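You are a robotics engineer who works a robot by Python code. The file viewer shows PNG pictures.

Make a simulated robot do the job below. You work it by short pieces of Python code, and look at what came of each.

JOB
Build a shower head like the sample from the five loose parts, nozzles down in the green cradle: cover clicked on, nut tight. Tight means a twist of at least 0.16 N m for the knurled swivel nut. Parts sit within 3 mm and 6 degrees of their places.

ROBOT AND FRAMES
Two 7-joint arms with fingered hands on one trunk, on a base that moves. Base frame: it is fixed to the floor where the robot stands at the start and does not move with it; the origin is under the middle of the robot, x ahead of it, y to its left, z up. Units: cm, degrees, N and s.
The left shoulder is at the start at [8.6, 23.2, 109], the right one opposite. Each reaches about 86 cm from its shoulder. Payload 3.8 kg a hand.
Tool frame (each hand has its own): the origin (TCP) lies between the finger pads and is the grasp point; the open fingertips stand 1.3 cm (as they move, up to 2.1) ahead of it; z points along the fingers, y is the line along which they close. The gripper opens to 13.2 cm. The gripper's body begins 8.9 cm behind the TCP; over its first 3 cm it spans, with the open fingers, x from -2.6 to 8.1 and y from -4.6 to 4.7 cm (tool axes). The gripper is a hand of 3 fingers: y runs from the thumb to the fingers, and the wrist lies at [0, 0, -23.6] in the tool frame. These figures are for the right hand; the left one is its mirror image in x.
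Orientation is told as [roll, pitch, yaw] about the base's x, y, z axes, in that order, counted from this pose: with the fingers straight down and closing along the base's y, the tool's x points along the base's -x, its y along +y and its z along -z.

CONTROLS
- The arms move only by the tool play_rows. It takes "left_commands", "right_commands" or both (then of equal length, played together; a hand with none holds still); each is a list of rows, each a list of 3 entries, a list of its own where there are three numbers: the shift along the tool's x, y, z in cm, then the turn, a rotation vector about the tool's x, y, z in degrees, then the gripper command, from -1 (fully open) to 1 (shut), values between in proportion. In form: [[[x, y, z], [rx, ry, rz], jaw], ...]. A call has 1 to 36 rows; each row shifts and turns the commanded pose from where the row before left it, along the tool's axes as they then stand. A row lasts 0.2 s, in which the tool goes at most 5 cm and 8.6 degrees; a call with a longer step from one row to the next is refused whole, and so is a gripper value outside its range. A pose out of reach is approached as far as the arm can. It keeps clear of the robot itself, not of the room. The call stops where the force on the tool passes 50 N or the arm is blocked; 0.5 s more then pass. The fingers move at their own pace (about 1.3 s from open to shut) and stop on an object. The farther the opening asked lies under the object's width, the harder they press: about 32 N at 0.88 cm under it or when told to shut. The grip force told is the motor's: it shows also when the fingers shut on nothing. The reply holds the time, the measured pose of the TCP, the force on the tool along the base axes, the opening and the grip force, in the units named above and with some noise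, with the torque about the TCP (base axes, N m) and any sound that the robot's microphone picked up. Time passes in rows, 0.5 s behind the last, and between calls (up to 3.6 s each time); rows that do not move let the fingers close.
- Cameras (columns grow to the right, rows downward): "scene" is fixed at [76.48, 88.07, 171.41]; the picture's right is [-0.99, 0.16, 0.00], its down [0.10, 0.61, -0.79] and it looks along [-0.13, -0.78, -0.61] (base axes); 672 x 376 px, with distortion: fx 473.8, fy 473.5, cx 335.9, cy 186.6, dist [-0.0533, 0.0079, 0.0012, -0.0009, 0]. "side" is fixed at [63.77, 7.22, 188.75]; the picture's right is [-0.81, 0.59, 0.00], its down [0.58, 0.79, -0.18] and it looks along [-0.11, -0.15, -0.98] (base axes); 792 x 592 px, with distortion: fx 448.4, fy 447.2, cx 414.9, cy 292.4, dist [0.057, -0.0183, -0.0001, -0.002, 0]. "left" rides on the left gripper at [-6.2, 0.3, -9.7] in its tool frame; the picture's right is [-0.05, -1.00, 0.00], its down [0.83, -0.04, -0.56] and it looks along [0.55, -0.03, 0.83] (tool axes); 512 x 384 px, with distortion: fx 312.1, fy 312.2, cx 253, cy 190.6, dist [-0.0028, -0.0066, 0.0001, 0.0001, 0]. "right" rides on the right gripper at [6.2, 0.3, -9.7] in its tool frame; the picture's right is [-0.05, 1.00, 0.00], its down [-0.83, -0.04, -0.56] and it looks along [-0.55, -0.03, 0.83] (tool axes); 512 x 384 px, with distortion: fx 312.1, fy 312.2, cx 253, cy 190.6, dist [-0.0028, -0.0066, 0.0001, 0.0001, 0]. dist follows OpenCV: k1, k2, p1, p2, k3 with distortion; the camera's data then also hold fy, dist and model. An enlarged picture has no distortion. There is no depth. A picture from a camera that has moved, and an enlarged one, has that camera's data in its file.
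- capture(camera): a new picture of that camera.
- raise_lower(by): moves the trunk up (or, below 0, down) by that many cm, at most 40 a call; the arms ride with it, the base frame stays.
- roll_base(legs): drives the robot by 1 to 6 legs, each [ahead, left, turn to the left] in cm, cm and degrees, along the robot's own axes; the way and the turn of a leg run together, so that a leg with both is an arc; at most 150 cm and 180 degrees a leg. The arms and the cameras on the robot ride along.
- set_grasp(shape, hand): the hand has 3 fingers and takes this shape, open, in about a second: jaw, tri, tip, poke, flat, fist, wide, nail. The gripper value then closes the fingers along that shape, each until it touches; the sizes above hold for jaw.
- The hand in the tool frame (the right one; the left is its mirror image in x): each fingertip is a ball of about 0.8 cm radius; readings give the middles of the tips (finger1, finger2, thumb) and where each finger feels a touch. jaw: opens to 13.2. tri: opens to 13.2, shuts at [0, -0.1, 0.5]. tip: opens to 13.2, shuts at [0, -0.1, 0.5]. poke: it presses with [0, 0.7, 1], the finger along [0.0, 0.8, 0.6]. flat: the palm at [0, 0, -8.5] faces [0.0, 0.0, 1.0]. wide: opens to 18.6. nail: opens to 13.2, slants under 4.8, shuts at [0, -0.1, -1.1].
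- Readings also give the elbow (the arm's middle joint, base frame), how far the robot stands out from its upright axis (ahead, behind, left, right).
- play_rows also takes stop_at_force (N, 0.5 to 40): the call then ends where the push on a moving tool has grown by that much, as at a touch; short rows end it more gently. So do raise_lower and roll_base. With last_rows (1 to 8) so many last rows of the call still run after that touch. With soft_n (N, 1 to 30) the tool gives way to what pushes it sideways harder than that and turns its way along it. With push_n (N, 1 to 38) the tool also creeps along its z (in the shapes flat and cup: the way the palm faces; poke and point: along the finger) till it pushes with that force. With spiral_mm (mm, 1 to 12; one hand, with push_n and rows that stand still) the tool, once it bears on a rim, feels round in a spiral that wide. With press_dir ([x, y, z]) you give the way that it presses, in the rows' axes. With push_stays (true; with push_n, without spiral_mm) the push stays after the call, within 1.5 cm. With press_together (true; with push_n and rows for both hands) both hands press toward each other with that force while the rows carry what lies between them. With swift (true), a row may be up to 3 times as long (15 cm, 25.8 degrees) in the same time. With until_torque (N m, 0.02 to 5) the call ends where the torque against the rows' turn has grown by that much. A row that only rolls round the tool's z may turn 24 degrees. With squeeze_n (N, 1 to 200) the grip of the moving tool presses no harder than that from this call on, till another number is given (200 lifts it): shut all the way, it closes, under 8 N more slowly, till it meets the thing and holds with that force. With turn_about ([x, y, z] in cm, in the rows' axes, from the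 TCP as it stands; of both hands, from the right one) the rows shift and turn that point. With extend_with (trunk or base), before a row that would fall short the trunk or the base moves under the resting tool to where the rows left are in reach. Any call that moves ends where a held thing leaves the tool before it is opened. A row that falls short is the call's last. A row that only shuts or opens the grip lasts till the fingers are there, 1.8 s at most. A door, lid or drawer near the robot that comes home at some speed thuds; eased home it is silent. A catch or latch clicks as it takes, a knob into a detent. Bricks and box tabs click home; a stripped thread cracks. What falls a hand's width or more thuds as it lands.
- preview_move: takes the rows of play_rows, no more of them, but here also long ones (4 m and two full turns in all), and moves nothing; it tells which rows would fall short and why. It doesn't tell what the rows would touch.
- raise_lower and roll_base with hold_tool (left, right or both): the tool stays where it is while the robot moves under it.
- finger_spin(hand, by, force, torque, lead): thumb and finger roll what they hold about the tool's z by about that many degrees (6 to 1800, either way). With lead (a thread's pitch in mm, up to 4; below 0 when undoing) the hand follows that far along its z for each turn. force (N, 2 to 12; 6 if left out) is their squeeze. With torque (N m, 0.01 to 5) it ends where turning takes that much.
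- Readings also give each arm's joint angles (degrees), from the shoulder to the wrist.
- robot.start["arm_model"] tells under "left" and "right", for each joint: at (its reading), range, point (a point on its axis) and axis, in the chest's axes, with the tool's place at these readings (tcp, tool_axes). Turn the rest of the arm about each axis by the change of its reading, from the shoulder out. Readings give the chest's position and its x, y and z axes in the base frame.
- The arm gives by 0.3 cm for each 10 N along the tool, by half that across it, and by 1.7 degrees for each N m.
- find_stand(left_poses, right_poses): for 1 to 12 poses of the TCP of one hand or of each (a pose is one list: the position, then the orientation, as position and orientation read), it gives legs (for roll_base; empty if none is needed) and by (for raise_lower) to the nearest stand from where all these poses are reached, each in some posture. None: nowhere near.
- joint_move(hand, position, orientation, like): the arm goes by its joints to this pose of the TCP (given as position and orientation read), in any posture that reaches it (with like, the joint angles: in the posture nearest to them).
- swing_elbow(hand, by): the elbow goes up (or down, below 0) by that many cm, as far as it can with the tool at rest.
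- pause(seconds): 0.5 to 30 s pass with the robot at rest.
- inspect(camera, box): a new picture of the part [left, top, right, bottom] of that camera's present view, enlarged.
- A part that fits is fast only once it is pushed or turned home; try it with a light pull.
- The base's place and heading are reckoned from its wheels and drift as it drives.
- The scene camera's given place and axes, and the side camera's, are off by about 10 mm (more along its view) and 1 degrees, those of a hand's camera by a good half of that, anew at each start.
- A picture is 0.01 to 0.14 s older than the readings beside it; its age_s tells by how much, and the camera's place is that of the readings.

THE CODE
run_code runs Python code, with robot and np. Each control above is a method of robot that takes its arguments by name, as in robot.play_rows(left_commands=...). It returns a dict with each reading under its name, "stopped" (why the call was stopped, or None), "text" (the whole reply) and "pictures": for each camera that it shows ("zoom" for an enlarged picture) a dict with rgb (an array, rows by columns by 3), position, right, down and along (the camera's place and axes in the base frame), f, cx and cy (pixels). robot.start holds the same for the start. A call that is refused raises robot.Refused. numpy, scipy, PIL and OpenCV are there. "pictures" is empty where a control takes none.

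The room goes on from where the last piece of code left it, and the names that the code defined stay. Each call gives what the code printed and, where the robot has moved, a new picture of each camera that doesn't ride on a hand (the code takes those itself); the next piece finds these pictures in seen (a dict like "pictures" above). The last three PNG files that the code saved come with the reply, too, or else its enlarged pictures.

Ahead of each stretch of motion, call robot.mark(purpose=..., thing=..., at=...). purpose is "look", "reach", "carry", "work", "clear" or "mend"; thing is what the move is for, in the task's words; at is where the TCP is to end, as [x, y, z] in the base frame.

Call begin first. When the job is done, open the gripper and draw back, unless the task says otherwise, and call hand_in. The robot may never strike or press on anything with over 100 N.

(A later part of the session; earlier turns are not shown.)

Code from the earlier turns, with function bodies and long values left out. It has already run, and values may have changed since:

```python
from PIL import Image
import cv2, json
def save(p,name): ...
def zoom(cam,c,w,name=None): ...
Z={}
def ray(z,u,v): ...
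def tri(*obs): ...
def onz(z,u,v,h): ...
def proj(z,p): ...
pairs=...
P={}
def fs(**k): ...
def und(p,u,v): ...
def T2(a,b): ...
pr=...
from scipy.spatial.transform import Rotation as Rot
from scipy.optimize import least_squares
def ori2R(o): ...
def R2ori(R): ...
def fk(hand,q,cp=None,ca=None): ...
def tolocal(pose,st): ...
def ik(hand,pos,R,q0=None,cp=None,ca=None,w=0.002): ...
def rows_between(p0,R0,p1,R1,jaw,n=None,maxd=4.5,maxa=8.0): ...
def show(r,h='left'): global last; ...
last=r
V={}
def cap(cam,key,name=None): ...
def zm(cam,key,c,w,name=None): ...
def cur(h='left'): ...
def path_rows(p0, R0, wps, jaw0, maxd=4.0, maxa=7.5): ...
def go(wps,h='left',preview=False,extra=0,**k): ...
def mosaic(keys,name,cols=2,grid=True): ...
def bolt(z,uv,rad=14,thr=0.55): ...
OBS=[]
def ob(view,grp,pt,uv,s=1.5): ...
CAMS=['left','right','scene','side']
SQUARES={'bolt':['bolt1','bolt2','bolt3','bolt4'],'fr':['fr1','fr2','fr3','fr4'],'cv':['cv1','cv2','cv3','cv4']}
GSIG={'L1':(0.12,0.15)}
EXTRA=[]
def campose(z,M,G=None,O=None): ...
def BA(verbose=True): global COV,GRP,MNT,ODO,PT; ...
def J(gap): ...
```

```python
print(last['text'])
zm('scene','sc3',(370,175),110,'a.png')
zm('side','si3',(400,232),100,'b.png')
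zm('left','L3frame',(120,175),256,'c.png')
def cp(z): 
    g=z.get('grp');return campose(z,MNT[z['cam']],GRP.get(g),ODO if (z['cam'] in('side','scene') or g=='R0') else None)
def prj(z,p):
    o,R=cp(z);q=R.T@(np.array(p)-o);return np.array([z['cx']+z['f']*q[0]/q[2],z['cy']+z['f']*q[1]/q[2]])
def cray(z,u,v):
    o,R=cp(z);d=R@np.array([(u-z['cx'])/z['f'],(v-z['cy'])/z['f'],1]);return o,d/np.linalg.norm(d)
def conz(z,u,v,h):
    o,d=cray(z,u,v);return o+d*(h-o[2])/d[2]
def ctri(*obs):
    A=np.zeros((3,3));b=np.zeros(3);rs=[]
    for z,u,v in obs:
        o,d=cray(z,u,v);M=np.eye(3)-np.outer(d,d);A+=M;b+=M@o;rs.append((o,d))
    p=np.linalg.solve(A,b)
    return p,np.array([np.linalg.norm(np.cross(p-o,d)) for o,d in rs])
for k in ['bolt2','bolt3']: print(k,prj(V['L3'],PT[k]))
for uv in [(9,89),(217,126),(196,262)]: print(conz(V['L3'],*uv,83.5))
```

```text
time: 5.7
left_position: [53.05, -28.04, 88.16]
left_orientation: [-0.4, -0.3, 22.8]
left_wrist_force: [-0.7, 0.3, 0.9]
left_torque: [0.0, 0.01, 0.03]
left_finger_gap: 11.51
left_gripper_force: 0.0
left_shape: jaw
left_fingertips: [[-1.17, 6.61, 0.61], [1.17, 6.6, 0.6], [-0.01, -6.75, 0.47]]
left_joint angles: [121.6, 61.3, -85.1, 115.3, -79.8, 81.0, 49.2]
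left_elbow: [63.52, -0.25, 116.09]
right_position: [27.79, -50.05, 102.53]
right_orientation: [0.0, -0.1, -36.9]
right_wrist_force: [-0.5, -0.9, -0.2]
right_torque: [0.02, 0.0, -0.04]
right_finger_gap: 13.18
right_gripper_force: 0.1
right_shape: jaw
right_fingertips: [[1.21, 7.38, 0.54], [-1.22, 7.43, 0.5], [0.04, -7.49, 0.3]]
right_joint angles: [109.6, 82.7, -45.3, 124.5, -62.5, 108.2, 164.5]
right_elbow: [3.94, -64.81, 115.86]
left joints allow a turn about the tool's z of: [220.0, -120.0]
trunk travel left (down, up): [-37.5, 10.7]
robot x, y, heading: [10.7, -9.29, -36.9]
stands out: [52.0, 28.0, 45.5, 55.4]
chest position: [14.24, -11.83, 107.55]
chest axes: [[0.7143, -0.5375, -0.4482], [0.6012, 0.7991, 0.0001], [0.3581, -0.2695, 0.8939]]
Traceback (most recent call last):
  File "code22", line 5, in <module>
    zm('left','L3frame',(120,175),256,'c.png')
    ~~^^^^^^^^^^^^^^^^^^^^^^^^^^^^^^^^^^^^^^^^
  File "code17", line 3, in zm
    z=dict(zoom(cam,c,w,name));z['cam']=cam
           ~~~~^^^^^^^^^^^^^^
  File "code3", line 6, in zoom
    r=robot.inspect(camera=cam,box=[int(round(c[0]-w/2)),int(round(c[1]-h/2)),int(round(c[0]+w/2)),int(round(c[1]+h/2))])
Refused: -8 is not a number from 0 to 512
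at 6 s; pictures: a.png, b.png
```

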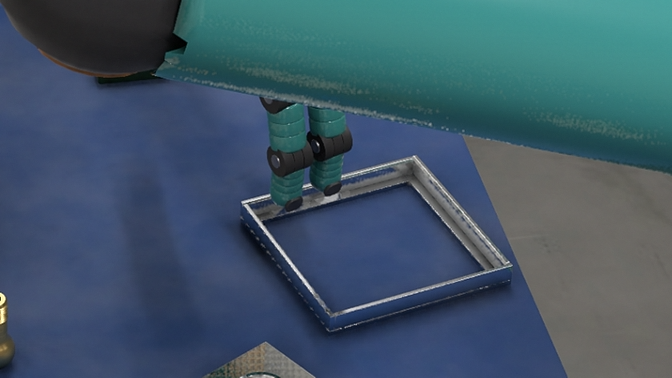

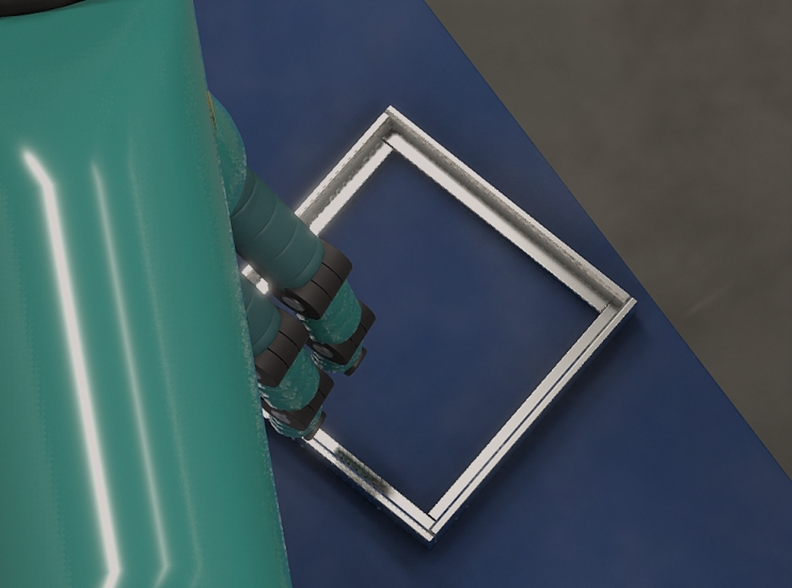

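```python
def zoom(cam,c,w,name=None):
    W,H={'side':(792,592),'scene':(672,376)}.get(cam,(512,384));h=w*H/W
    l=int(round(np.clip(c[0]-w/2,0,W-w)));t=int(round(np.clip(c[1]-h/2,0,H-h)))
    r=robot.inspect(camera=cam,box=[l,t,min(W,int(round(l+w))),min(H,int(round(t+h)))])
    z=r['pictures']['zoom']
    if name: save(z,name)
    return z
zm('left','L3frame',(120,175),256,'a.png')
zm('left','L3cradle',(405,230),220,'b.png')
def cp(z): 
    g=z.get('grp');return campose(z,MNT[z['cam']],GRP.get(g),ODO if (z['cam'] in('side','scene') or g=='R0') else None)
def prj(z,p):
    o,R=cp(z);q=R.T@(np.array(p)-o);return np.array([z['cx']+z['f']*q[0]/q[2],z['cy']+z['f']*q[1]/q[2]])
def cray(z,u,v):
    o,R=cp(z);d=R@np.array([(u-z['cx'])/z['f'],(v-z['cy'])/z['f'],1]);return o,d/np.linalg.norm(d)
def conz(z,u,v,h):
    o,d=cray(z,u,v);return o+d*(h-o[2])/d[2]
def ctri(*obs):
    A=np.zeros((3,3));b=np.zeros(3);rs=[]
    for z,u,v in obs:
        o,d=cray(z,u,v);M=np.eye(3)-np.outer(d,d);A+=M;b+=M@o;rs.append((o,d))
    p=np.linalg.solve(A,b)
    return p,np.array([np.linalg.norm(np.cross(p-o,d)) for o,d in rs])
for k in ['bolt2','bolt3']: print(k,prj(V['L3'],PT[k]),prj(V['L3cradle'],PT[k]))
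for uv in [(9,89),(217,126),(196,262)]: print(conz(V['L3'],*uv,83.5))
for a,b in [((389,106),(417,155)),((636,301),(512,265)),((431,541),(331,316))]: print(ctri((V['si3'],*a),(V['sc3'],*b)))
print('tips',ctri((V['si3'],335,352),(V['sc3'],327,180)),ctri((V['si3'],293,418),(V['sc3'],287,193)))
p,R=cur();print([p+R@np.array(t) for t in last['left_fingertips']])
```

```text
bolt2 [338.59 299.26] [107.48 349.82]
bolt3 [472.   166.57] [415.24  43.58]
[ 50.51 -17.23  83.5 ]
[ 53.03 -26.68  83.5 ]
[ 43.42 -29.1   83.5 ]
(array([ 42.85, -28.82,  83.56]), array([0.02, 0.02]))
(array([ 40.47, -19.2 ,  83.53]), array([0.06, 0.06]))
(array([ 50.07, -16.77,  83.6 ]), array([0.08, 0.08]))
tips (array([ 49.36, -22.2 ,  87.61]), array([0.07, 0.07])) (array([ 51.56, -21.24,  87.82]), array([0.08, 0.08]))
[array([ 51.57, -21.5 ,  87.51]), array([ 49.42, -22.41,  87.51]), array([ 55.68, -34.26,  87.74])]
at 6 s; pictures: a.png, b.png
```

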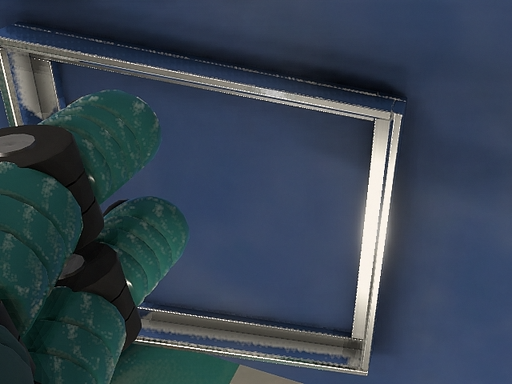

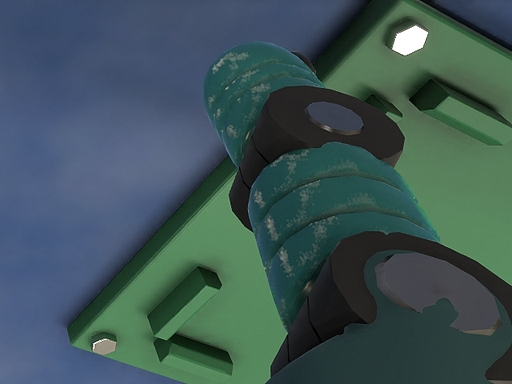

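```python
zm('left','L3g3',(43,100),85);zm('left','L3g4',(200,130),85);zm('left','L3g1',(185,245),85);zm('left','L3b2',(345,290),85)
mosaic(['L3g3','L3g4','L3g1','L3b2'],'a.png')
print(bolt(V['L3cradle'],(409,39),24,0.7))
```

```text
(np.float64(409.61094674556216), np.float64(40.2189349112426))
at 6 s; pictures: a.png
```

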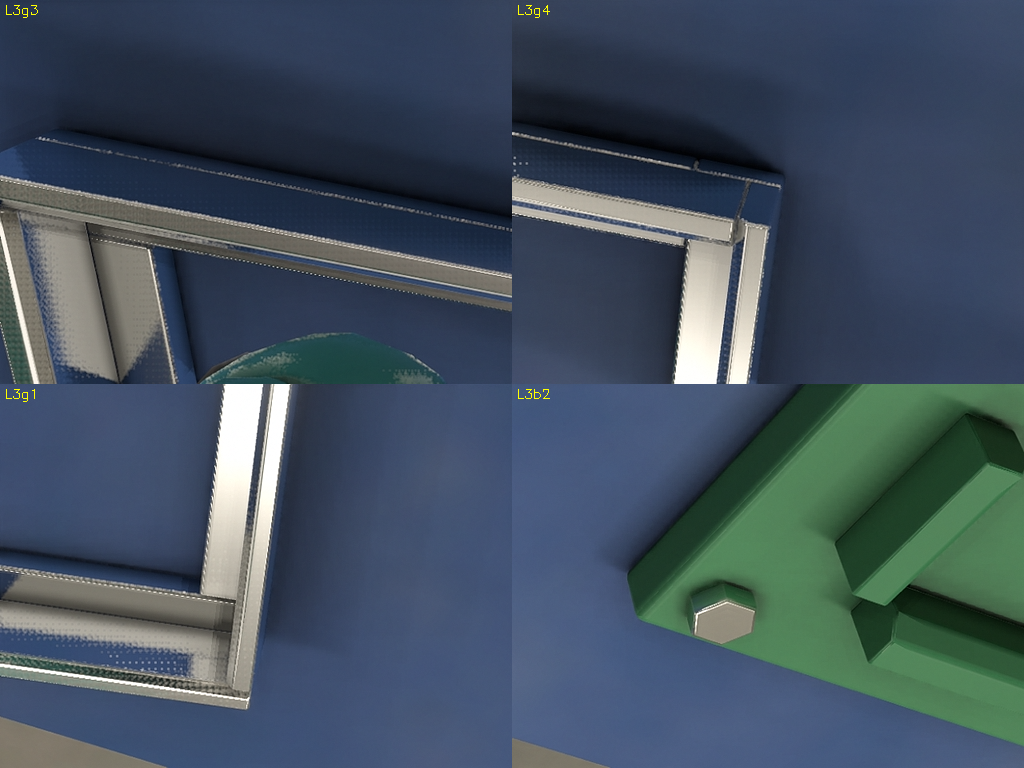

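```python
for k,p in {'g1':[42.85,-28.8,83.5],'g2':[40.5,-19.2,83.5],'g3':[50.1,-16.8,83.5],'g4':[52.6,-26.5,83.5]}.items(): P[k]=np.array(p)
SQUARES['g']=['g1','g2','g3','g4']
for k,a,b in [('g1',(389,106),(417,155)),('g2',(636,301),(512,265)),('g3',(431,541),(331,316))]:
    ob('si3','side',k,a);ob('sc3','scene',k,b,2)
ob('sc3','scene','g4',(241,201),2)
ob('L3g4','L3','g4',(257,227));ob('L3g1','L3','g1',(248,325));ob('L3','L3','g3',und(V['L3'],9.3,88.8),0.8)
ob('L3b2','L3','bolt2',(212,238),1.2);ob('L3cradle','L3','bolt3',(409.6,40.2),0.8)
def side(Q,n): 
    A=np.array([Q[k] for k in SQUARES[n]]);return np.mean([np.linalg.norm(A[i]-A[i-1]) for i in range(4)])
EXTRA.append(lambda Q:[(side(Q,'g')-side(Q,'fr'))/0.02,(Q['g1'][2]-Q['fr1'][2])/0.02])
# the BA caches one pose per group but uses each view's own intrinsics
BA()
print(conz(V['L3g4'],257,227,PT['g4'][2]))
for h in [81.9,82.0,82.1,82.2,82.3,82.4]: print(h,conz(V['L3g4'],272,174,h))
```

```text
left [ 0.59  0.02 -0.46 -0.01  0.14 -0.2 ] +- [0.18 0.22 0.28 0.17 0.2  0.23]
right [0.06 0.01 0.73 0.1  0.06 0.49] +- [0.21 0.24 0.3  0.21 0.22 0.22]
scene [-0.16 -0.33  0.89 -0.44 -0.35 -0.09] +- [0.48 0.4  0.59 0.14 0.21 0.25]
side [-0.23 -0.85  0.21 -0.22 -0.04 -0.39] +- [0.47 0.43 0.46 0.23 0.25 0.26]
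odo [ 0.03 -0.   -0.49] cost 92.68838202781455
L1 [-0.09  0.01 -0.   -0.01  0.09  0.01]
L2 [-0.01  0.06  0.    0.02 -0.01  0.06]
L3 [ 0.02 -0.06  0.    0.01  0.   -0.06]
R0 [ 0.    0.    0.    0.03 -0.   -0.01]
R1 [-0.   -0.   -0.01 -0.01  0.01 -0.  ]
res ('si3', 'side', 'g1') [6.53 0.48]
res ('sc3', 'scene', 'g4') [6.5  0.78]
res ('L3', 'L3', 'g3') [-13.8    5.04]
bolt1 [ 44.09 -53.06  83.1 ] +- [0.19 0.2  0.34]
bolt2 [ 44.18 -40.29  83.1 ] +- [0.16 0.17 0.34]
bolt3 [ 56.94 -40.36  83.11] +- [0.17 0.18 0.34]
bolt4 [ 56.87 -53.14  83.11] +- [0.2  0.21 0.34]
cv1 [ 53.5  -15.9   83.03] +- [0.15 0.16 0.34]
cv2 [48.75 -7.92 83.03] +- [0.16 0.16 0.34]
cv3 [56.73 -3.17 83.03] +- [0.18 0.18 0.34]
cv4 [ 61.48 -11.16  83.03] +- [0.16 0.17 0.34]
cvtop [55.11 -9.56 85.52] +- [0.16 0.16 0.34]
fr1 [ 50.37 -34.38  83.38] +- [0.15 0.16 0.34]
fr2 [ 46.52 -25.24  83.36] +- [0.14 0.15 0.34]
fr3 [ 55.67 -21.39  83.36] +- [0.15 0.15 0.34]
fr4 [ 59.52 -30.55  83.36] +- [0.15 0.16 0.34]
g1 [ 42.69 -28.65  83.39] +- [0.15 0.16 0.34]
g2 [ 40.39 -19.06  83.4 ] +- [0.15 0.16 0.34]
g3 [ 50.01 -16.78  83.37] +- [0.15 0.16 0.34]
g4 [ 52.25 -26.33  83.41] +- [0.14 0.15 0.34]
knob [87.41 18.28 83.78] +- [0.29 0.3  0.39]
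mat1 [82.29 14.28 82.73] +- [0.27 0.28 0.39]
mat2 [83.4  23.37 82.68] +- [0.3  0.31 0.39]
mat4 [91.45 13.19 82.79] +- [0.29 0.3  0.39]
nuttop [74.59 12.09 83.93] +- [0.24 0.25 0.38]
stemtop [ 66.23 -17.7   85.9 ] +- [0.17 0.18 0.35]
bolt centre [ 50.52 -46.71  83.1 ] side 12.772 yaw -0.36
fr centre [ 53.02 -27.89  83.36] side 9.928 yaw 22.79
cv centre [55.11 -9.54 83.03] side 9.284 yaw 30.73
g centre [ 46.33 -22.71  83.39] side 9.851 yaw 13.42
[ 52.21 -26.26  83.41]
81.9 [ 52.06 -26.25  81.9 ]
82.0 [ 52.1  -26.25  82.  ]
82.1 [ 52.15 -26.25  82.1 ]
82.2 [ 52.19 -26.24  82.2 ]
82.3 [ 52.23 -26.24  82.3 ]
82.4 [ 52.28 -26.24  82.4 ]
at 6 s; pictures: none, as the robot has not moved
```

```python
cap('left','L3b','a.png')
zm('scene','sc3b',(370,175),110,'b.png')
zm('side','si3b',(400,232),100,'c.png')
for a,b in [('sc3','sc3b'),('si3','si3b'),('L3','L3b')]:
    d=np.abs(V[a]['rgb'].astype(float)-V[b]['rgb']).mean(2);print(a,d.mean(),(d>40).sum(),V[a]['position'],V[b]['position'])
for k in SQUARES['g']: print(k,prj(V['L3b'],PT[k]),prj(V['sc3b'],PT[k]),prj(V['si3b'],PT[k]))
```

```text
sc3 0.8203170928865374 0 [ 76.48  88.07 171.41] [ 76.48  88.07 171.41]
si3 5.583614632721775 14447 [ 63.77   7.22 188.75] [ 63.77   7.22 188.75]
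L3 8.265869140625 7134 [ 58.7  -25.32  97.86] [ 58.7  -25.32  97.87]
g1 [184.01 267.07] [420.8  155.96] [395.53 104.72]
g2 [ 29.69 244.5 ] [514.6  265.61] [635.8  299.05]
g3 [-4.76 93.19] [333.17 316.53] [429.65 534.05]
g4 [202.24 135.81] [247.5  201.78] [190.52 334.53]
at 6 s; pictures: a.png, b.png, c.png
```

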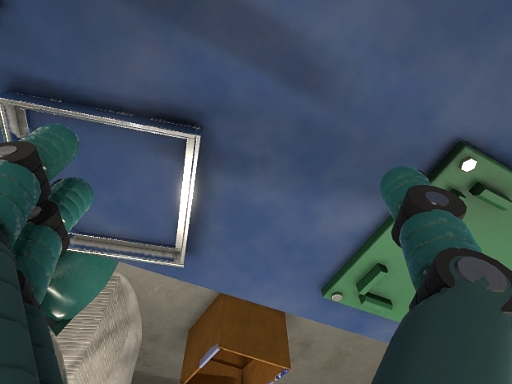

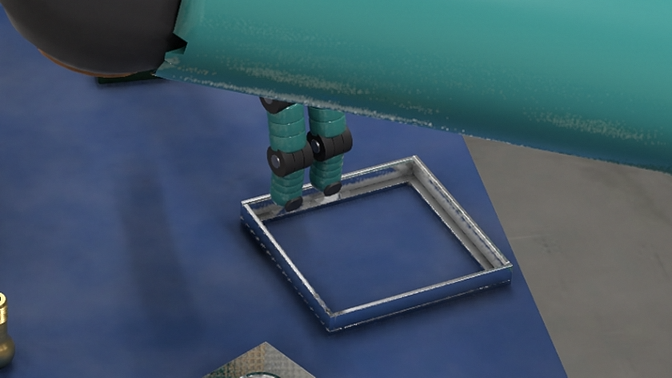

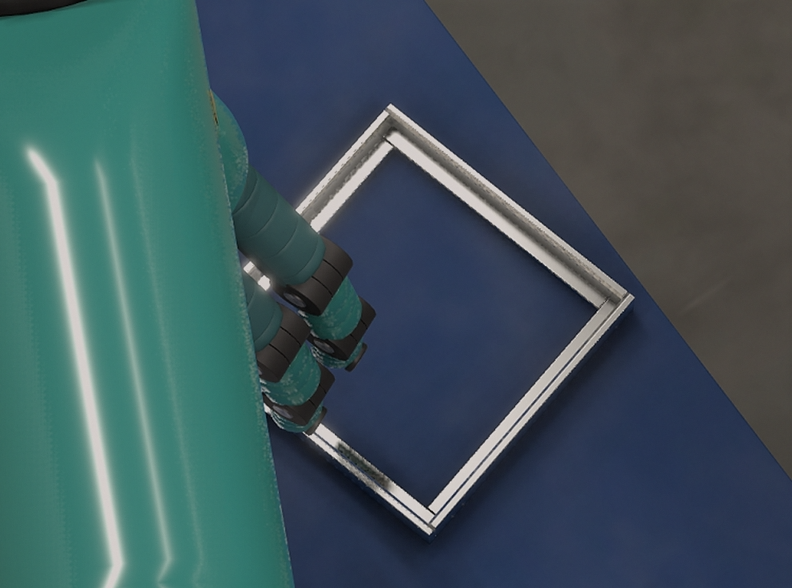

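```python
OBS[:]=[o for o in OBS if not (o[0]=='L3' and o[2]=='g3')]
BA()
print(conz(V['L3g4'],257,227,PT['g4'][2]))
for h in [81.9,82.0,82.1,82.2,82.3,82.4]: print(h,conz(V['L3g4'],272,174,h))
print('tips',ctri((V['si3'],335,352),(V['sc3'],327,180)),ctri((V['si3'],293,418),(V['sc3'],287,193)))
p,R=cur();tips=[p+R@np.array(t) for t in last['left_fingertips']];print(tips)
im=V['L3b']['rgb'].astype(np.uint8).copy()
o,Rc=cp(V['L3b'])
im=cv2.resize(im,None,fx=2,fy=2,interpolation=cv2.INTER_CUBIC)
for t in tips:
    uv=prj(V['L3b'],t);d=(Rc.T@(t-o))[2];print(uv)
    # outline of the ball
    w=(t-o)/np.linalg.norm(t-o);a=np.cross(w,[0,0,1]);a/=np.linalg.norm(a);b=np.cross(w,a)
    pts=np.array([prj(V['L3b'],t+0.8*(a*np.cos(s)+b*np.sin(s))) for s in np.linspace(0,6.283,40)])
    cv2.polylines(im,[np.int32(pts*2+0.5)],True,(255,255,0),1)
Image.fromarray(im).save('a.png')
```

```text
left [ 0.41 -0.04 -0.51 -0.34  0.31 -0.07] +- [0.17 0.22 0.28 0.17 0.21 0.23]
right [0.16 0.01 0.59 0.12 0.08 0.47] +- [0.21 0.24 0.3  0.21 0.22 0.22]
scene [-0.09 -0.27  1.08 -0.39 -0.32 -0.12] +- [0.47 0.4  0.59 0.14 0.21 0.25]
side [-0.1  -0.73  0.32 -0.14 -0.04 -0.39] +- [0.46 0.43 0.46 0.23 0.25 0.26]
odo [ 0.06 -0.04 -0.47] cost 45.38345799310995
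L1 [-0.06 -0.01  0.03  0.    0.05  0.04]
L2 [ 0.    0.1   0.    0.07 -0.02  0.09]
L3 [ 0.   -0.09 -0.   -0.07  0.02 -0.1 ]
R0 [ 0.    0.    0.    0.02  0.   -0.01]
R1 [ 0.   -0.   -0.   -0.01  0.    0.  ]
res ('si_frame', 'side', 'fr3') [-2.85 -3.19]
res ('si3', 'side', 'g1') [4.97 1.18]
res ('sc3', 'scene', 'g4') [5.25 0.7 ]
bolt1 [ 44.03 -52.91  83.3 ] +- [0.19 0.2  0.34]
bolt2 [ 44.11 -40.17  83.29] +- [0.16 0.17 0.34]
bolt3 [ 56.85 -40.22  83.3 ] +- [0.17 0.17 0.34]
bolt4 [ 56.79 -52.98  83.3 ] +- [0.2  0.2  0.34]
cv1 [ 53.41 -15.82  83.19] +- [0.15 0.15 0.34]
cv2 [48.67 -7.87 83.19] +- [0.16 0.16 0.34]
cv3 [56.63 -3.13 83.19] +- [0.18 0.17 0.34]
cv4 [ 61.37 -11.09  83.19] +- [0.16 0.17 0.34]
cvtop [55.02 -9.5  85.67] +- [0.16 0.16 0.34]
fr1 [ 50.29 -34.27  83.55] +- [0.15 0.16 0.33]
fr2 [ 46.46 -25.15  83.53] +- [0.14 0.15 0.34]
fr3 [ 55.58 -21.31  83.53] +- [0.15 0.15 0.34]
fr4 [ 59.42 -30.44  83.53] +- [0.15 0.16 0.34]
g1 [ 42.68 -28.56  83.57] +- [0.15 0.15 0.33]
g2 [ 40.34 -19.    83.59] +- [0.15 0.15 0.34]
g3 [ 49.92 -16.66  83.59] +- [0.15 0.15 0.34]
g4 [ 52.24 -26.23  83.6 ] +- [0.14 0.15 0.34]
knob [87.23 18.28 83.89] +- [0.29 0.3  0.38]
mat1 [82.12 14.29 82.85] +- [0.27 0.28 0.38]
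mat2 [83.23 23.36 82.8 ] +- [0.3  0.31 0.39]
mat4 [91.26 13.21 82.9 ] +- [0.29 0.3  0.39]
nuttop [74.45 12.1  84.05] +- [0.24 0.25 0.37]
stemtop [ 66.11 -17.62  86.05] +- [0.17 0.17 0.34]
bolt centre [ 50.45 -46.57  83.3 ] side 12.747 yaw -0.31
fr centre [ 52.94 -27.79  83.53] side 9.897 yaw 22.8
cv centre [55.02 -9.48 83.19] side 9.262 yaw 30.75
g centre [ 46.3  -22.61  83.58] side 9.848 yaw 13.69
[ 52.22 -26.14  83.6 ]
81.9 [ 51.97 -26.15  81.9 ]
82.0 [ 52.01 -26.14  82.  ]
82.1 [ 52.06 -26.14  82.1 ]
82.2 [ 52.1  -26.14  82.2 ]
82.3 [ 52.14 -26.13  82.3 ]
82.4 [ 52.19 -26.13  82.4 ]
tips (array([ 49.27, -22.09,  87.63]), array([0.08, 0.08])) (array([ 51.46, -21.13,  87.84]), array([0.08, 0.08]))
[array([ 51.57, -21.5 ,  87.51]), array([ 49.42, -22.41,  87.51]), array([ 55.68, -34.26,  87.74])]
[ 64.3  143.26]
[ 80.35 194.6 ]
[405.95 187.15]
at 6 s; pictures: a.png
```

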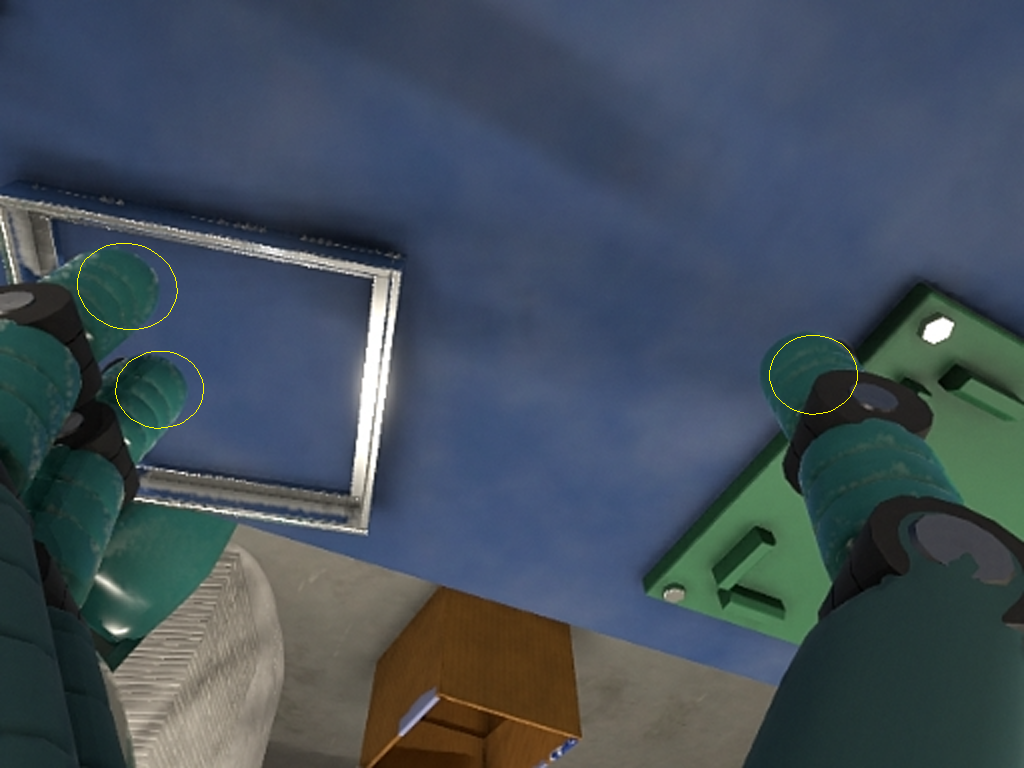

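```python
for k in ['L1','L2','L3']:
    z=V[k];Rt=ori2R(z['ori']);print(k,Rt.T@(z['position']-z['tcp']),(Rt.T@z['right']).round(4).tolist(),(Rt.T@z['down']).round(4).tolist(),(Rt.T@z['along']).round(4).tolist())
zm('left','L3t1',(55,145),85);zm('left','L3t2',(72,198),85);zm('left','L3t3',(405,188),85)
mosaic(['L3t1','L3t2','L3t3'],'a.png')
```

```text
L1 [-6.17  0.16 -9.81] [-0.0513, -0.9987, 0.0001] [0.8318, -0.0427, -0.5535] [0.5528, -0.0284, 0.8329]
L2 [-6.27  0.28 -9.83] [-0.0531, -0.9986, -0.0023] [0.8314, -0.0429, -0.5541] [0.5531, -0.0313, 0.8324]
L3 [-6.31  0.25 -9.67] [-0.0515, -0.9987, 0.0013] [0.8297, -0.0435, -0.5566] [0.5558, -0.0275, 0.8308]
at 6 s; pictures: a.png
```

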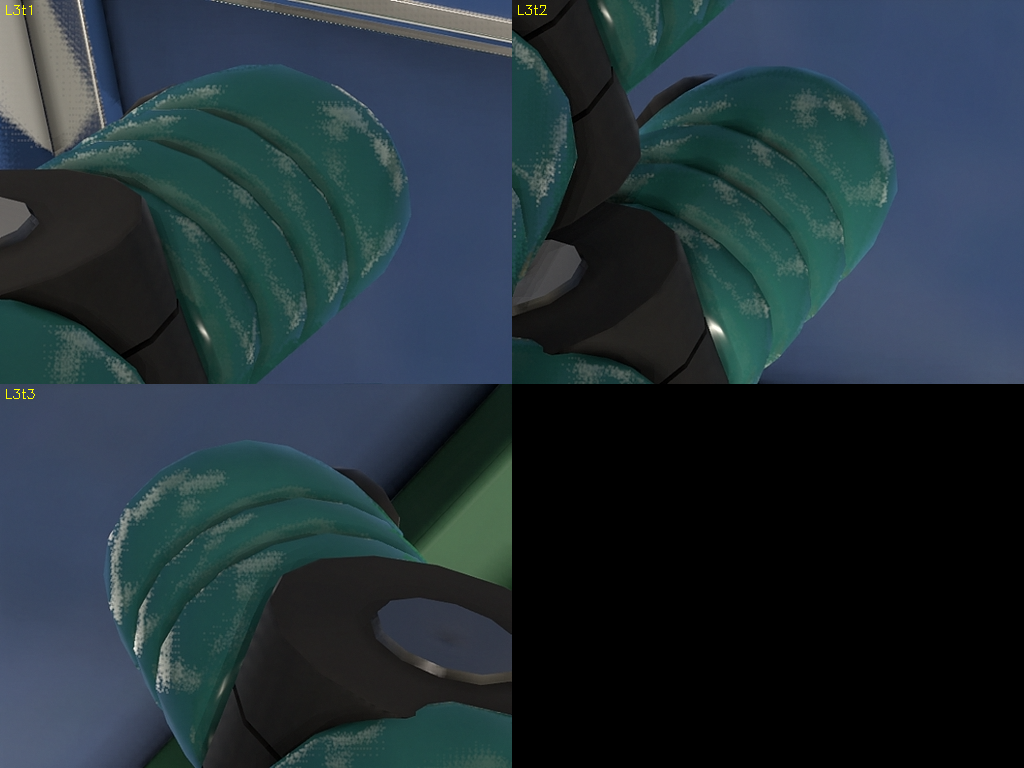

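```python
r=robot.pause(seconds=0.5);show(r)
CAMP=np.array([-6.24,0.29,-9.74]);al=np.array([0.554,-0.029,0.832]);al/=np.linalg.norm(al);ri=np.array([-0.052,-0.9987,0]);ri-=al*(ri@al);ri/=np.linalg.norm(ri);CAMR=np.array([ri,np.cross(al,ri),al]).T
def tcp_from_cam(z):
    R=np.array([z['right'],z['down'],z['along']],float).T;U,_,Vt=np.linalg.svd(R);R=U@Vt
    Rt=R@CAMR.T;return np.array(z['position'])-Rt@CAMP,Rt
z=cap('left','L3c');p,R=tcp_from_cam(z);print(p,R2ori(R))
TIPOBS=[]
tp=np.array(last['left_fingertips'])
TIPOBS+=[('L3t1',tp[0],0,uv) for uv in [(277,65),(340,88),(385,130),(405,170),(410,212)]]
TIPOBS+=[('L3t2',tp[1],0,uv) for uv in [(268,67),(333,90),(370,128),(384,180)]]
TIPOBS+=[('L3t3',tp[2],1,uv) for uv in [(247,57),(195,68),(145,103),(112,150),(105,195)]]
def tipres(M):
    o=CAMP+CAMR@M[:3];R=CAMR@Rot.from_rotvec(np.radians(M[3:])).as_matrix();out=[]
    for k,c,th,(u,v) in TIPOBS:
        z=V[k];d=R@np.array([(u-z['cx'])/z['f'],(v-z['cy'])/z['f'],1]);d/=np.linalg.norm(d)
        out.append(np.linalg.norm(np.cross(c-o,d))-(0.88 if th else 0.8))
    return np.array(out)
print(tipres(MNT['left']))
s=least_squares(lambda t:tipres(np.r_[t,MNT['left'][3:]]),MNT['left'][:3]);print(s.x,s.fun)
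```

```text
stopped: None t 6.7
 pos [53.07, -28.04, 88.19] ori [-0.4, -0.3, 22.8] F [0.4, 0.4, -0.2] T [0.0, 0.0, 0.01] gap 11.61 grip 0.0
 tips [[-1.21, 6.7, 0.51], [1.21, 6.69, 0.58], [0.07, -6.74, 0.41]] q [121.6, 61.3, -85.1, 115.3, -79.8, 81.0, 49.2] elbow [63.52, -0.25, 116.09]
  left_mean force : [0.34, -0.21, -0.01]
  right_mean force : [0.12, 0.35, 0.24]
[ 53.12 -28.03  88.12] [-0.33 -0.18 22.77]
[-0.14 -0.21 -0.24 -0.22 -0.16 -0.08 -0.21 -0.26 -0.25  0.04  0.07  0.08  0.12  0.12]
[ 0.62 -0.11 -0.4 ] [-0.07 -0.03 -0.    0.03  0.06 -0.03 -0.03 -0.02 -0.02  0.09  0.07  0.02 -0.01 -0.04]
at 7 s; pictures: scene, side
```

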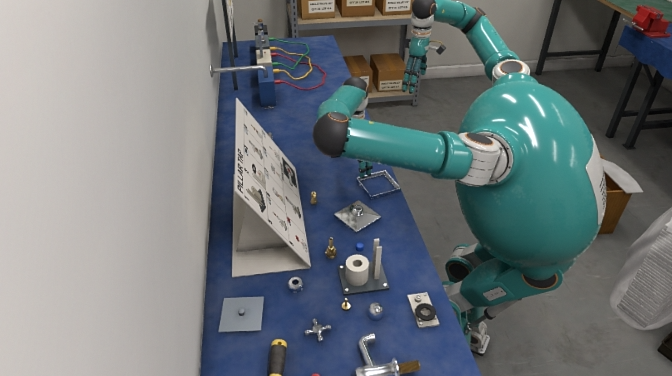

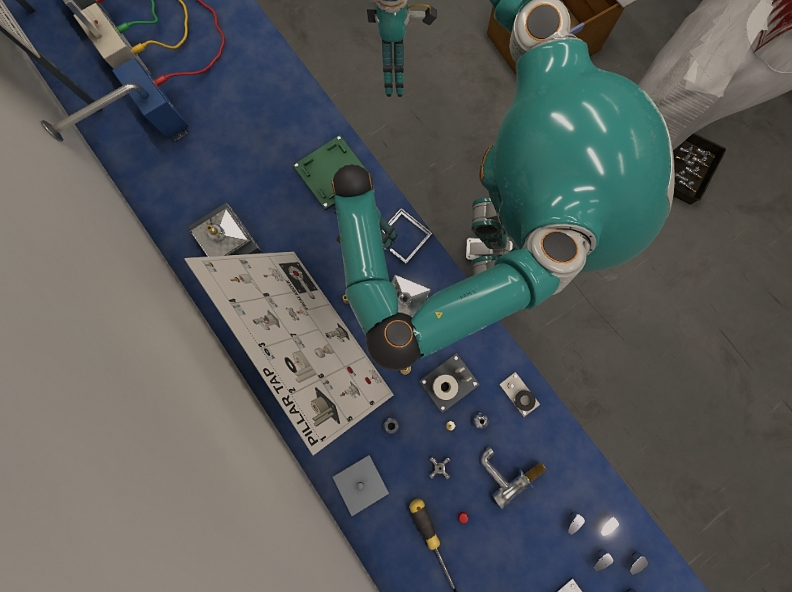

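```python
import inspect as _i
MEXTRA=[lambda M:tipres(M['left'])/0.12]
def BA(verbose=True):
    global MNT,GRP,PT,ODO,COV
    pts=sorted({o[2] for o in OBS});grps=sorted({o[1] for o in OBS if o[1] not in('side','scene')})
    x0=np.r_[np.concatenate([MNT[c] for c in CAMS]),ODO,np.zeros(6*len(grps)),np.concatenate([PT.get(k,P.get(k)) for k in pts])]
    def un(x):
        M={c:x[6*i:6*i+6] for i,c in enumerate(CAMS)};O=x[24:27]
        G={g:x[27+6*i:33+6*i] for i,g in enumerate(grps)};b=27+6*len(grps)
        return M,O,G,{k:x[b+3*i:b+3*i+3] for i,k in enumerate(pts)}
    def f(x,det=False):
        M,O,G,Q=un(x);res=[];cache={}
        for view,g,k,u,v,s in OBS:
            z=V[view]
            if g not in cache: cache[g]=campose(z,M[z['cam']],G.get(g),O if g in('R0','side','scene') else None)
            p,R=cache[g];q=R.T@(Q[k]-p)
            res+=[(z['cx']+z['f']*q[0]/q[2]-u)/s,(z['cy']+z['f']*q[1]/q[2]-v)/s]
        if det: return np.array(res).reshape(-1,2)
        for c in CAMS:
            res+=list(M[c]/(np.array([.4,.4,.5,.45,.45,.45]) if c in('left','right') else np.array([.7,.7,1.2,.7,.7,.7])))
        res+=list(O/np.array([.6,.6,.6]))
        for g in grps:
            a,b=GSIG.get(g,(0.05,0.08));res+=list(G[g]/np.array([a,a,a,b,b,b]))
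        for n,ks in SQUARES.items():
            A=np.array([Q[k] for k in ks]);res+=list((A[:,2]-A[:,2].mean())/0.02)
            c=A.mean(0);d=A[:,:2]-c[:2];sg=np.sign(d[0,0]*d[1,1]-d[0,1]*d[1,0])
            for i in range(4): res+=list((d[(i+1)%4]-sg*np.array([-d[i,1],d[i,0]]))/0.03)
        for e in EXTRA: res+=list(np.atleast_1d(e(Q)))
        for e in MEXTRA: res+=list(np.atleast_1d(e(M)))
        return np.array(res)
    s=least_squares(f,x0,loss='soft_l1',f_scale=2.0,max_nfev=30);MNT,ODO,GRP,PT=un(s.x)
    for o in OBS: V[o[0]]['grp']=o[1]
    sd=un(np.sqrt(np.diag(np.linalg.inv(s.jac.T@s.jac))))
    if verbose:
        for c in CAMS: print(c,MNT[c],'+-',sd[0][c])
        print('odo',ODO,'cost',s.cost)
        for g in grps: print(g,GRP[g])
        rr=f(s.x,True)
        for o,e in zip(OBS,rr):
            if np.abs(e).max()>2: print('res',o[:3],e*o[5])
        sq=sum(SQUARES.values(),[])
        for k in pts:
            if k not in sq: print(k,PT[k],'+-',sd[3][k])
    for n,ks in SQUARES.items(): print(n,*sqinfo([PT[k] for k in ks]))
def sqinfo(A):
    A=np.array(A);return 'centre',A.mean(0),'side',np.mean([np.linalg.norm(A[i]-A[i-1]) for i in range(4)]).round(3),'yaw',(np.mean([((np.degrees(np.arctan2(*(A[i]-A[i-1])[1::-1]))+45)%90-45) for i in range(4)])).round(2)
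BA()
c=np.mean([PT[k] for k in SQUARES['g']],0)
robot.mark(purpose='reach',thing='square frame of the shower head (it slid away)',at=[c[0],c[1],86.3])
r=go([([c[0],c[1],86.3],[0,0,13.7],J(11.8))],extra=1)
cap('left','L4','a.png');
```

```text
left [ 0.62 -0.1  -0.39 -0.31  0.21  0.04] +- [0.07 0.06 0.1  0.16 0.2  0.21]
right [0.06 0.01 0.75 0.12 0.   0.52] +- [0.2  0.19 0.14 0.21 0.22 0.22]
scene [-0.26 -0.22  1.12 -0.39 -0.3  -0.06] +- [0.47 0.35 0.57 0.14 0.21 0.24]
side [-0.2  -0.76  0.38 -0.15 -0.07 -0.33] +- [0.46 0.42 0.4  0.22 0.25 0.25]
odo [ 0.06 -0.   -0.53] cost 45.114773711028505
L1 [ 0.04 -0.    0.03  0.01 -0.04  0.04]
L2 [-0.01  0.11  0.01  0.05 -0.01  0.11]
L3 [-0.   -0.09 -0.01 -0.06  0.03 -0.11]
R0 [ 0.    0.01  0.    0.02  0.   -0.  ]
R1 [-0.   -0.01 -0.   -0.01  0.   -0.01]
res ('si3', 'side', 'g1') [4.97 0.99]
res ('sc3', 'scene', 'g4') [5.19 0.65]
cvtop [55.12 -9.65 85.51] +- [0.11 0.1  0.16]
knob [87.42 18.09 83.73] +- [0.25 0.27 0.25]
mat1 [82.3  14.11 82.69] +- [0.22 0.24 0.24]
mat2 [83.43 23.18 82.64] +- [0.26 0.28 0.25]
mat4 [91.45 13.   82.75] +- [0.25 0.26 0.26]
nuttop [74.61 11.93 83.9 ] +- [0.2  0.21 0.23]
stemtop [ 66.21 -17.8   85.89] +- [0.11 0.11 0.15]
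bolt centre [ 50.46 -46.76  83.13] side 12.76 yaw -0.44
fr centre [ 53.   -27.96  83.37] side 9.912 yaw 22.67
cv centre [55.12 -9.63 83.02] side 9.271 yaw 30.62
g centre [ 46.36 -22.77  83.42] side 9.862 yaw 13.55
stopped: None t 7.6
 pos [46.52, -22.58, 86.17] ori [0.1, 0.1, 13.9] F [0.1, -0.3, 0.1] T [0.05, -0.01, 0.0] gap 11.61 grip 0.0
 tips [[-1.21, 6.7, 0.51], [1.21, 6.69, 0.58], [0.07, -6.74, 0.41]] q [120.2, 63.7, -85.6, 132.9, -83.3, 78.1, 55.0] elbow [63.61, 1.34, 115.51]
  left joints allow a turn about the tool's z of : [220.0, -120.0]
at 8 s; pictures: scene, side, a.png
```

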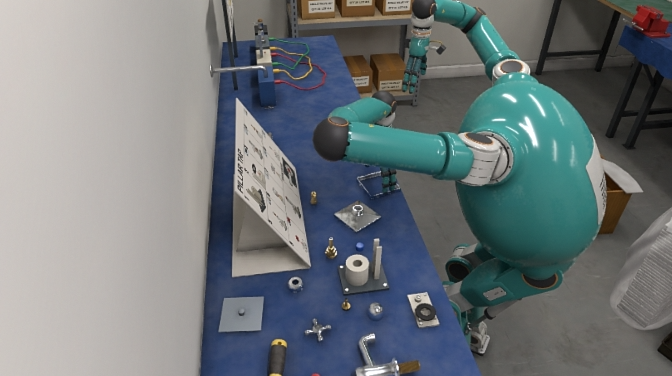

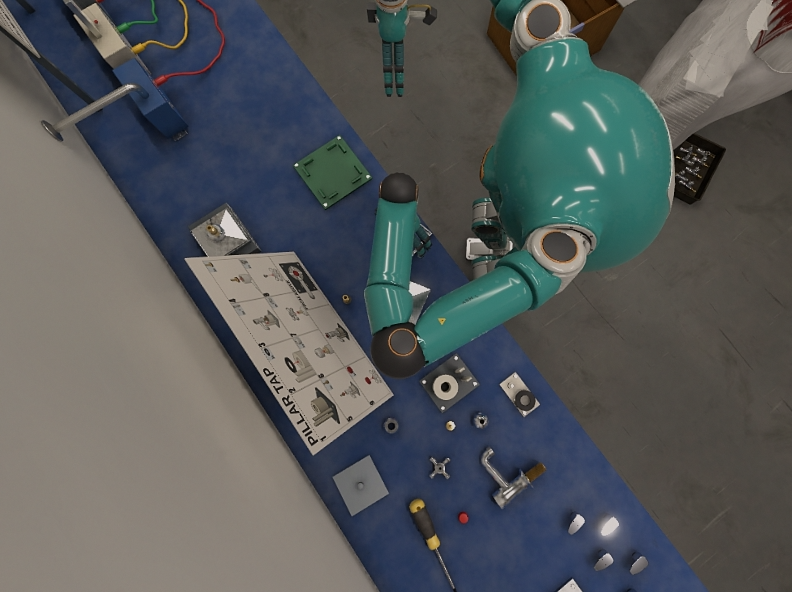

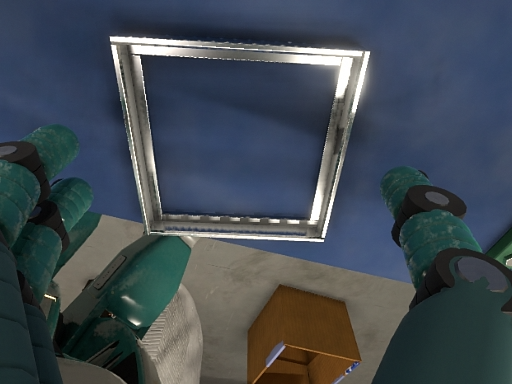

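```python
zm('left','L4a',(125,48),85);zm('left','L4b',(352,60),85);zm('left','L4c',(158,225),85);zm('left','L4d',(312,228),85)
mosaic(['L4a','L4b','L4c','L4d'],'a.png')
for k,n in zip(['L4a','L4b','L4c','L4d'],['g3','g4','g2','g1']): print(k,prj(V[k],PT[n]))
```

```text
L4a [168.98  85.69]
L4b [383.12 115.26]
L4c [181.24 234.03]
L4d [331.97 257.61]
at 8 s; pictures: a.png
```

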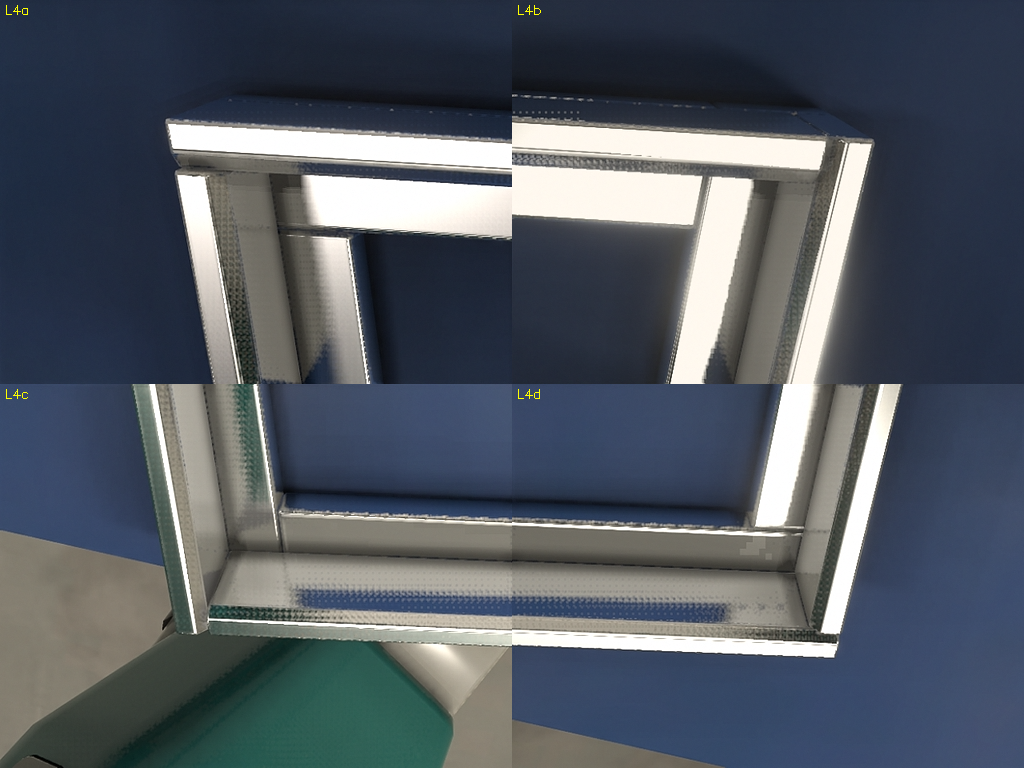

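```python
for k,n,uv in [('L4a','g3',(165,119)),('L4b','g4',(361,141)),('L4c','g2',(180,250)),('L4d','g1',(325,273))]: ob(k,'L4',n,uv,2.0)
BA()
print(PT['g3'],PT['g4'])
for h in [81.9,82.0,82.1,82.2]: print(h,conz(V['L4a'],235,96,h),conz(V['L4b'],312,108,h),conz(V['L3g4'],272,174,h))
p,R=tcp_from_cam(V['L4a']);print(p,R2ori(R))
```

```text
left [ 0.62 -0.11 -0.41 -0.28  0.24 -0.06] +- [0.07 0.06 0.1  0.14 0.18 0.2 ]
right [0.01 0.02 0.74 0.1  0.03 0.45] +- [0.19 0.18 0.13 0.21 0.22 0.21]
scene [-0.2  -0.22  0.84 -0.39 -0.35 -0.12] +- [0.46 0.35 0.52 0.13 0.21 0.24]
side [-0.29 -0.81  0.16 -0.18 -0.04 -0.42] +- [0.46 0.42 0.36 0.22 0.25 0.24]
odo [-0.06 -0.01 -0.46] cost 49.96987060388966
L1 [-0.02 -0.    0.03  0.01  0.01  0.07]
L2 [-0.04  0.11  0.02  0.04  0.01  0.13]
L3 [-0.03 -0.07 -0.   -0.05  0.03 -0.07]
L4 [ 0.1  -0.01 -0.02  0.01 -0.04 -0.04]
R0 [-0.    0.01 -0.    0.02  0.01 -0.01]
R1 [-0.   -0.01 -0.   -0.01  0.   -0.  ]
res ('si_frame', 'side', 'fr3') [-3.13 -2.77]
res ('si3', 'side', 'g1') [5.16 0.78]
res ('sc3', 'scene', 'g4') [5.55 1.11]
res ('L3g1', 'L3', 'g1') [3.04 0.57]
cvtop [55.04 -9.6  85.47] +- [0.11 0.08 0.14]
knob [87.35 18.3  83.71] +- [0.23 0.24 0.24]
mat1 [82.23 14.29 82.66] +- [0.21 0.21 0.23]
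mat2 [83.34 23.39 82.61] +- [0.23 0.24 0.25]
mat4 [91.4  13.21 82.72] +- [0.23 0.24 0.25]
nuttop [74.53 12.09 83.87] +- [0.19 0.19 0.22]
stemtop [ 66.18 -17.74  85.86] +- [0.11 0.1  0.14]
bolt centre [ 50.48 -46.78  83.11] side 12.783 yaw -0.31
fr centre [ 52.97 -27.95  83.34] side 9.933 yaw 22.8
cv centre [55.05 -9.58 82.99] side 9.29 yaw 30.77
g centre [ 46.28 -22.76  83.38] side 9.877 yaw 13.79
[ 49.92 -16.79  83.37] [ 52.25 -26.38  83.38]
81.9 [ 49.84 -16.72  81.9 ] [ 52.24 -26.5   81.9 ] [ 52.09 -26.38  81.9 ]
82.0 [ 49.86 -16.75  82.  ] [ 52.25 -26.47  82.  ] [ 52.14 -26.38  82.  ]
82.1 [ 49.89 -16.78  82.1 ] [ 52.26 -26.43  82.1 ] [ 52.18 -26.37  82.1 ]
82.2 [ 49.91 -16.81  82.2 ] [ 52.26 -26.4   82.2 ] [ 52.22 -26.37  82.2 ]
[ 46.52 -22.64  86.24] [ 0.02  0.12 13.77]
at 8 s; pictures: none, as the robot has not moved
```

```python
c=np.mean([PT[k] for k in SQUARES['g']],0)
tgt=[c[0]-0.05,c[1],83.65]
robot.mark(purpose='reach',thing='square frame of the shower head',at=tgt)
r=go([(tgt,[0,0,13.8],J(11.8),0.9)],stop_at_force=3)
if r['stopped'] is None:
    r=robot.play_rows(left_commands=[[[0,0,0],[0,0,0],1]],squeeze_n=10);show(r)
cap('left','L5','a.png');
```

```text
stopped: None t 9.0
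 pos [46.13, -22.98, 83.63] ori [0.3, 0.2, 13.2] F [0.4, 1.0, -0.9] T [0.01, 0.02, 0.0] gap 11.61 grip 0.1
 tips [[-1.21, 6.7, 0.51], [1.21, 6.69, 0.58], [0.07, -6.74, 0.41]] q [117.4, 61.7, -87.3, 132.6, -87.5, 76.7, 56.1] elbow [63.7, 0.27, 113.82]
  left joints allow a turn about the tool's z of : [220.0, -110.0]
stopped: None t 10.7
 pos [46.12, -22.99, 83.68] ori [0.1, 0.2, 13.3] F [-0.6, -0.2, 0.1] T [0.01, 0.0, 0.01] gap 9.48 grip 10.2
 tips [[-1.17, 5.41, 0.43], [1.25, 5.43, 0.51], [-0.09, -5.77, 0.47]] q [117.4, 61.8, -87.2, 132.7, -87.6, 76.6, 56.1] elbow [63.7, 0.27, 113.82]
  left_mean force : [0.12, 0.04, 0.25]
  left_touch : [[-1.24, 4.91, 0.46], [1.22, 4.78, 0.47], [0.02, -5.24, 0.58]]
  right_mean force : [0.06, -0.03, 0.02]
  left joints allow a turn about the tool's z of : [220.0, -110.0]
at 11 s; pictures: scene, side, a.png
```

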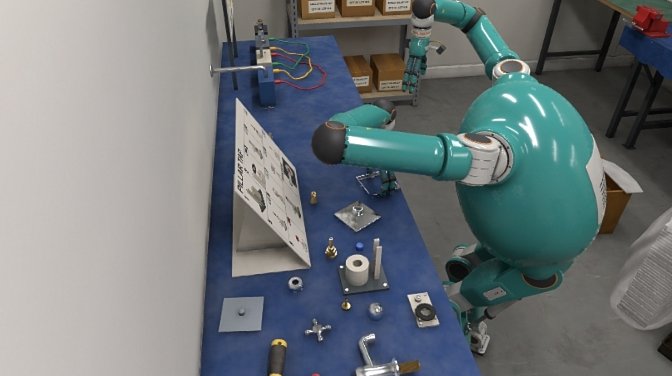

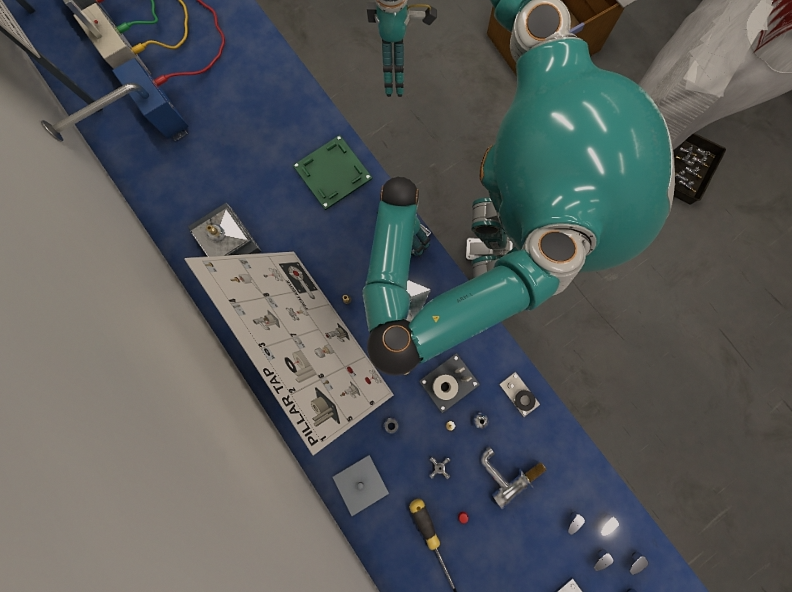

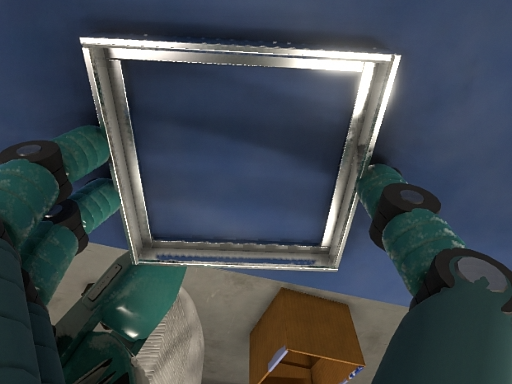

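```python
def spline_rows(p0,R0,pts,ori1,jaw,step=3.0,maxa=7.0,ease=True,jaws=None,rot_span=(0,1)):
    # smooth curve through the way points, with the turn spread along it
    from scipy.interpolate import PchipInterpolator
    Pw=np.array([p0]+[np.array(p,float) for p in pts]);s=np.r_[0,np.cumsum(np.linalg.norm(np.diff(Pw,axis=0),axis=1))]
    f=PchipInterpolator(s,Pw,axis=0);ss=np.linspace(0,s[-1],400);C=f(ss);L=np.r_[0,np.cumsum(np.linalg.norm(np.diff(C,axis=0),axis=1))]
    R1=ori2R(ori1) if np.ndim(ori1)==1 else ori1
    rv=Rot.from_matrix(R0.T@R1).as_rotvec();ang=np.degrees(np.linalg.norm(rv))
    n=max(2,int(np.ceil(L[-1]/step)))
    while True:
        t=np.linspace(0,1,n+1)
        if ease: t=0.45*t+0.55*(3*t**2-2*t**3)
        Q=np.array([np.interp(t*L[-1],L,C[:,i]) for i in range(3)]).T
        a=np.clip((t-rot_span[0])/(rot_span[1]-rot_span[0]),0,1)
        if np.linalg.norm(np.diff(Q,axis=0),axis=1).max()<4.8 and np.diff(a).max()*ang<8.3: break
        n+=1
    rows=[]
    for i in range(n):
        R=R0@Rot.from_rotvec(rv*a[i]).as_matrix()
        j=jaw if jaws is None else float(np.interp(t[i+1],*jaws))
        rows.append([list(map(float,R.T@(Q[i+1]-Q[i]))),list(map(float,np.degrees(rv)*(a[i+1]-a[i]))),float(j)])
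    return rows
def flow(pts,ori,jaw,h='left',preview=False,extra=0,step=3.0,jaws=None,rot_span=(0,1),**k):
    p,R=cur(h);rows=spline_rows(p,R,pts,ori,jaw,step=step,jaws=jaws,rot_span=rot_span)
    rows+=[[[0,0,0],[0,0,0],rows[-1][2]]]*extra
    r=robot.preview_move(**{h+'_commands':rows});t=r['text'].split('\n')[0];print(len(rows),'rows:',t)
    if preview or not t.startswith('every row'): return r
    r=robot.play_rows(**{h+'_commands':rows},**k);show(r,h);return r
robot.mark(purpose='carry',thing='square frame to the green cradle',at=[50.5,-46.6,86.3])
r=flow([[46.3,-23.3,86.0],[48.2,-33,88.2],[50.3,-45.5,87.8],[50.5,-46.6,86.3]],[0,0,-0.3],1,step=2.6,rot_span=(0.1,0.9))
cap('left','L6','a.png');
```

```text
11 rows: every row is in reach
stopped: None t 13.5
 pos [50.6, -46.42, 86.45] ori [-0.1, 0.0, -0.3] F [1.0, 0.3, -0.7] T [0.0, -0.03, 0.02] gap 9.31 grip 9.7
 tips [[-1.17, 5.41, 0.43], [1.25, 5.43, 0.51], [-0.03, -5.8, 0.36]] q [123.1, 28.1, -84.5, 72.1, -79.7, 84.2, 16.4] elbow [56.22, -16.79, 112.45]
  left_touch : [[-1.21, 4.81, 0.54], [1.2, 4.8, 0.57], [-0.05, -5.24, 0.37]]
  left joints allow a turn about the tool's z of : [190.0, -160.0]
at 13 s; pictures: scene, side, a.png
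```

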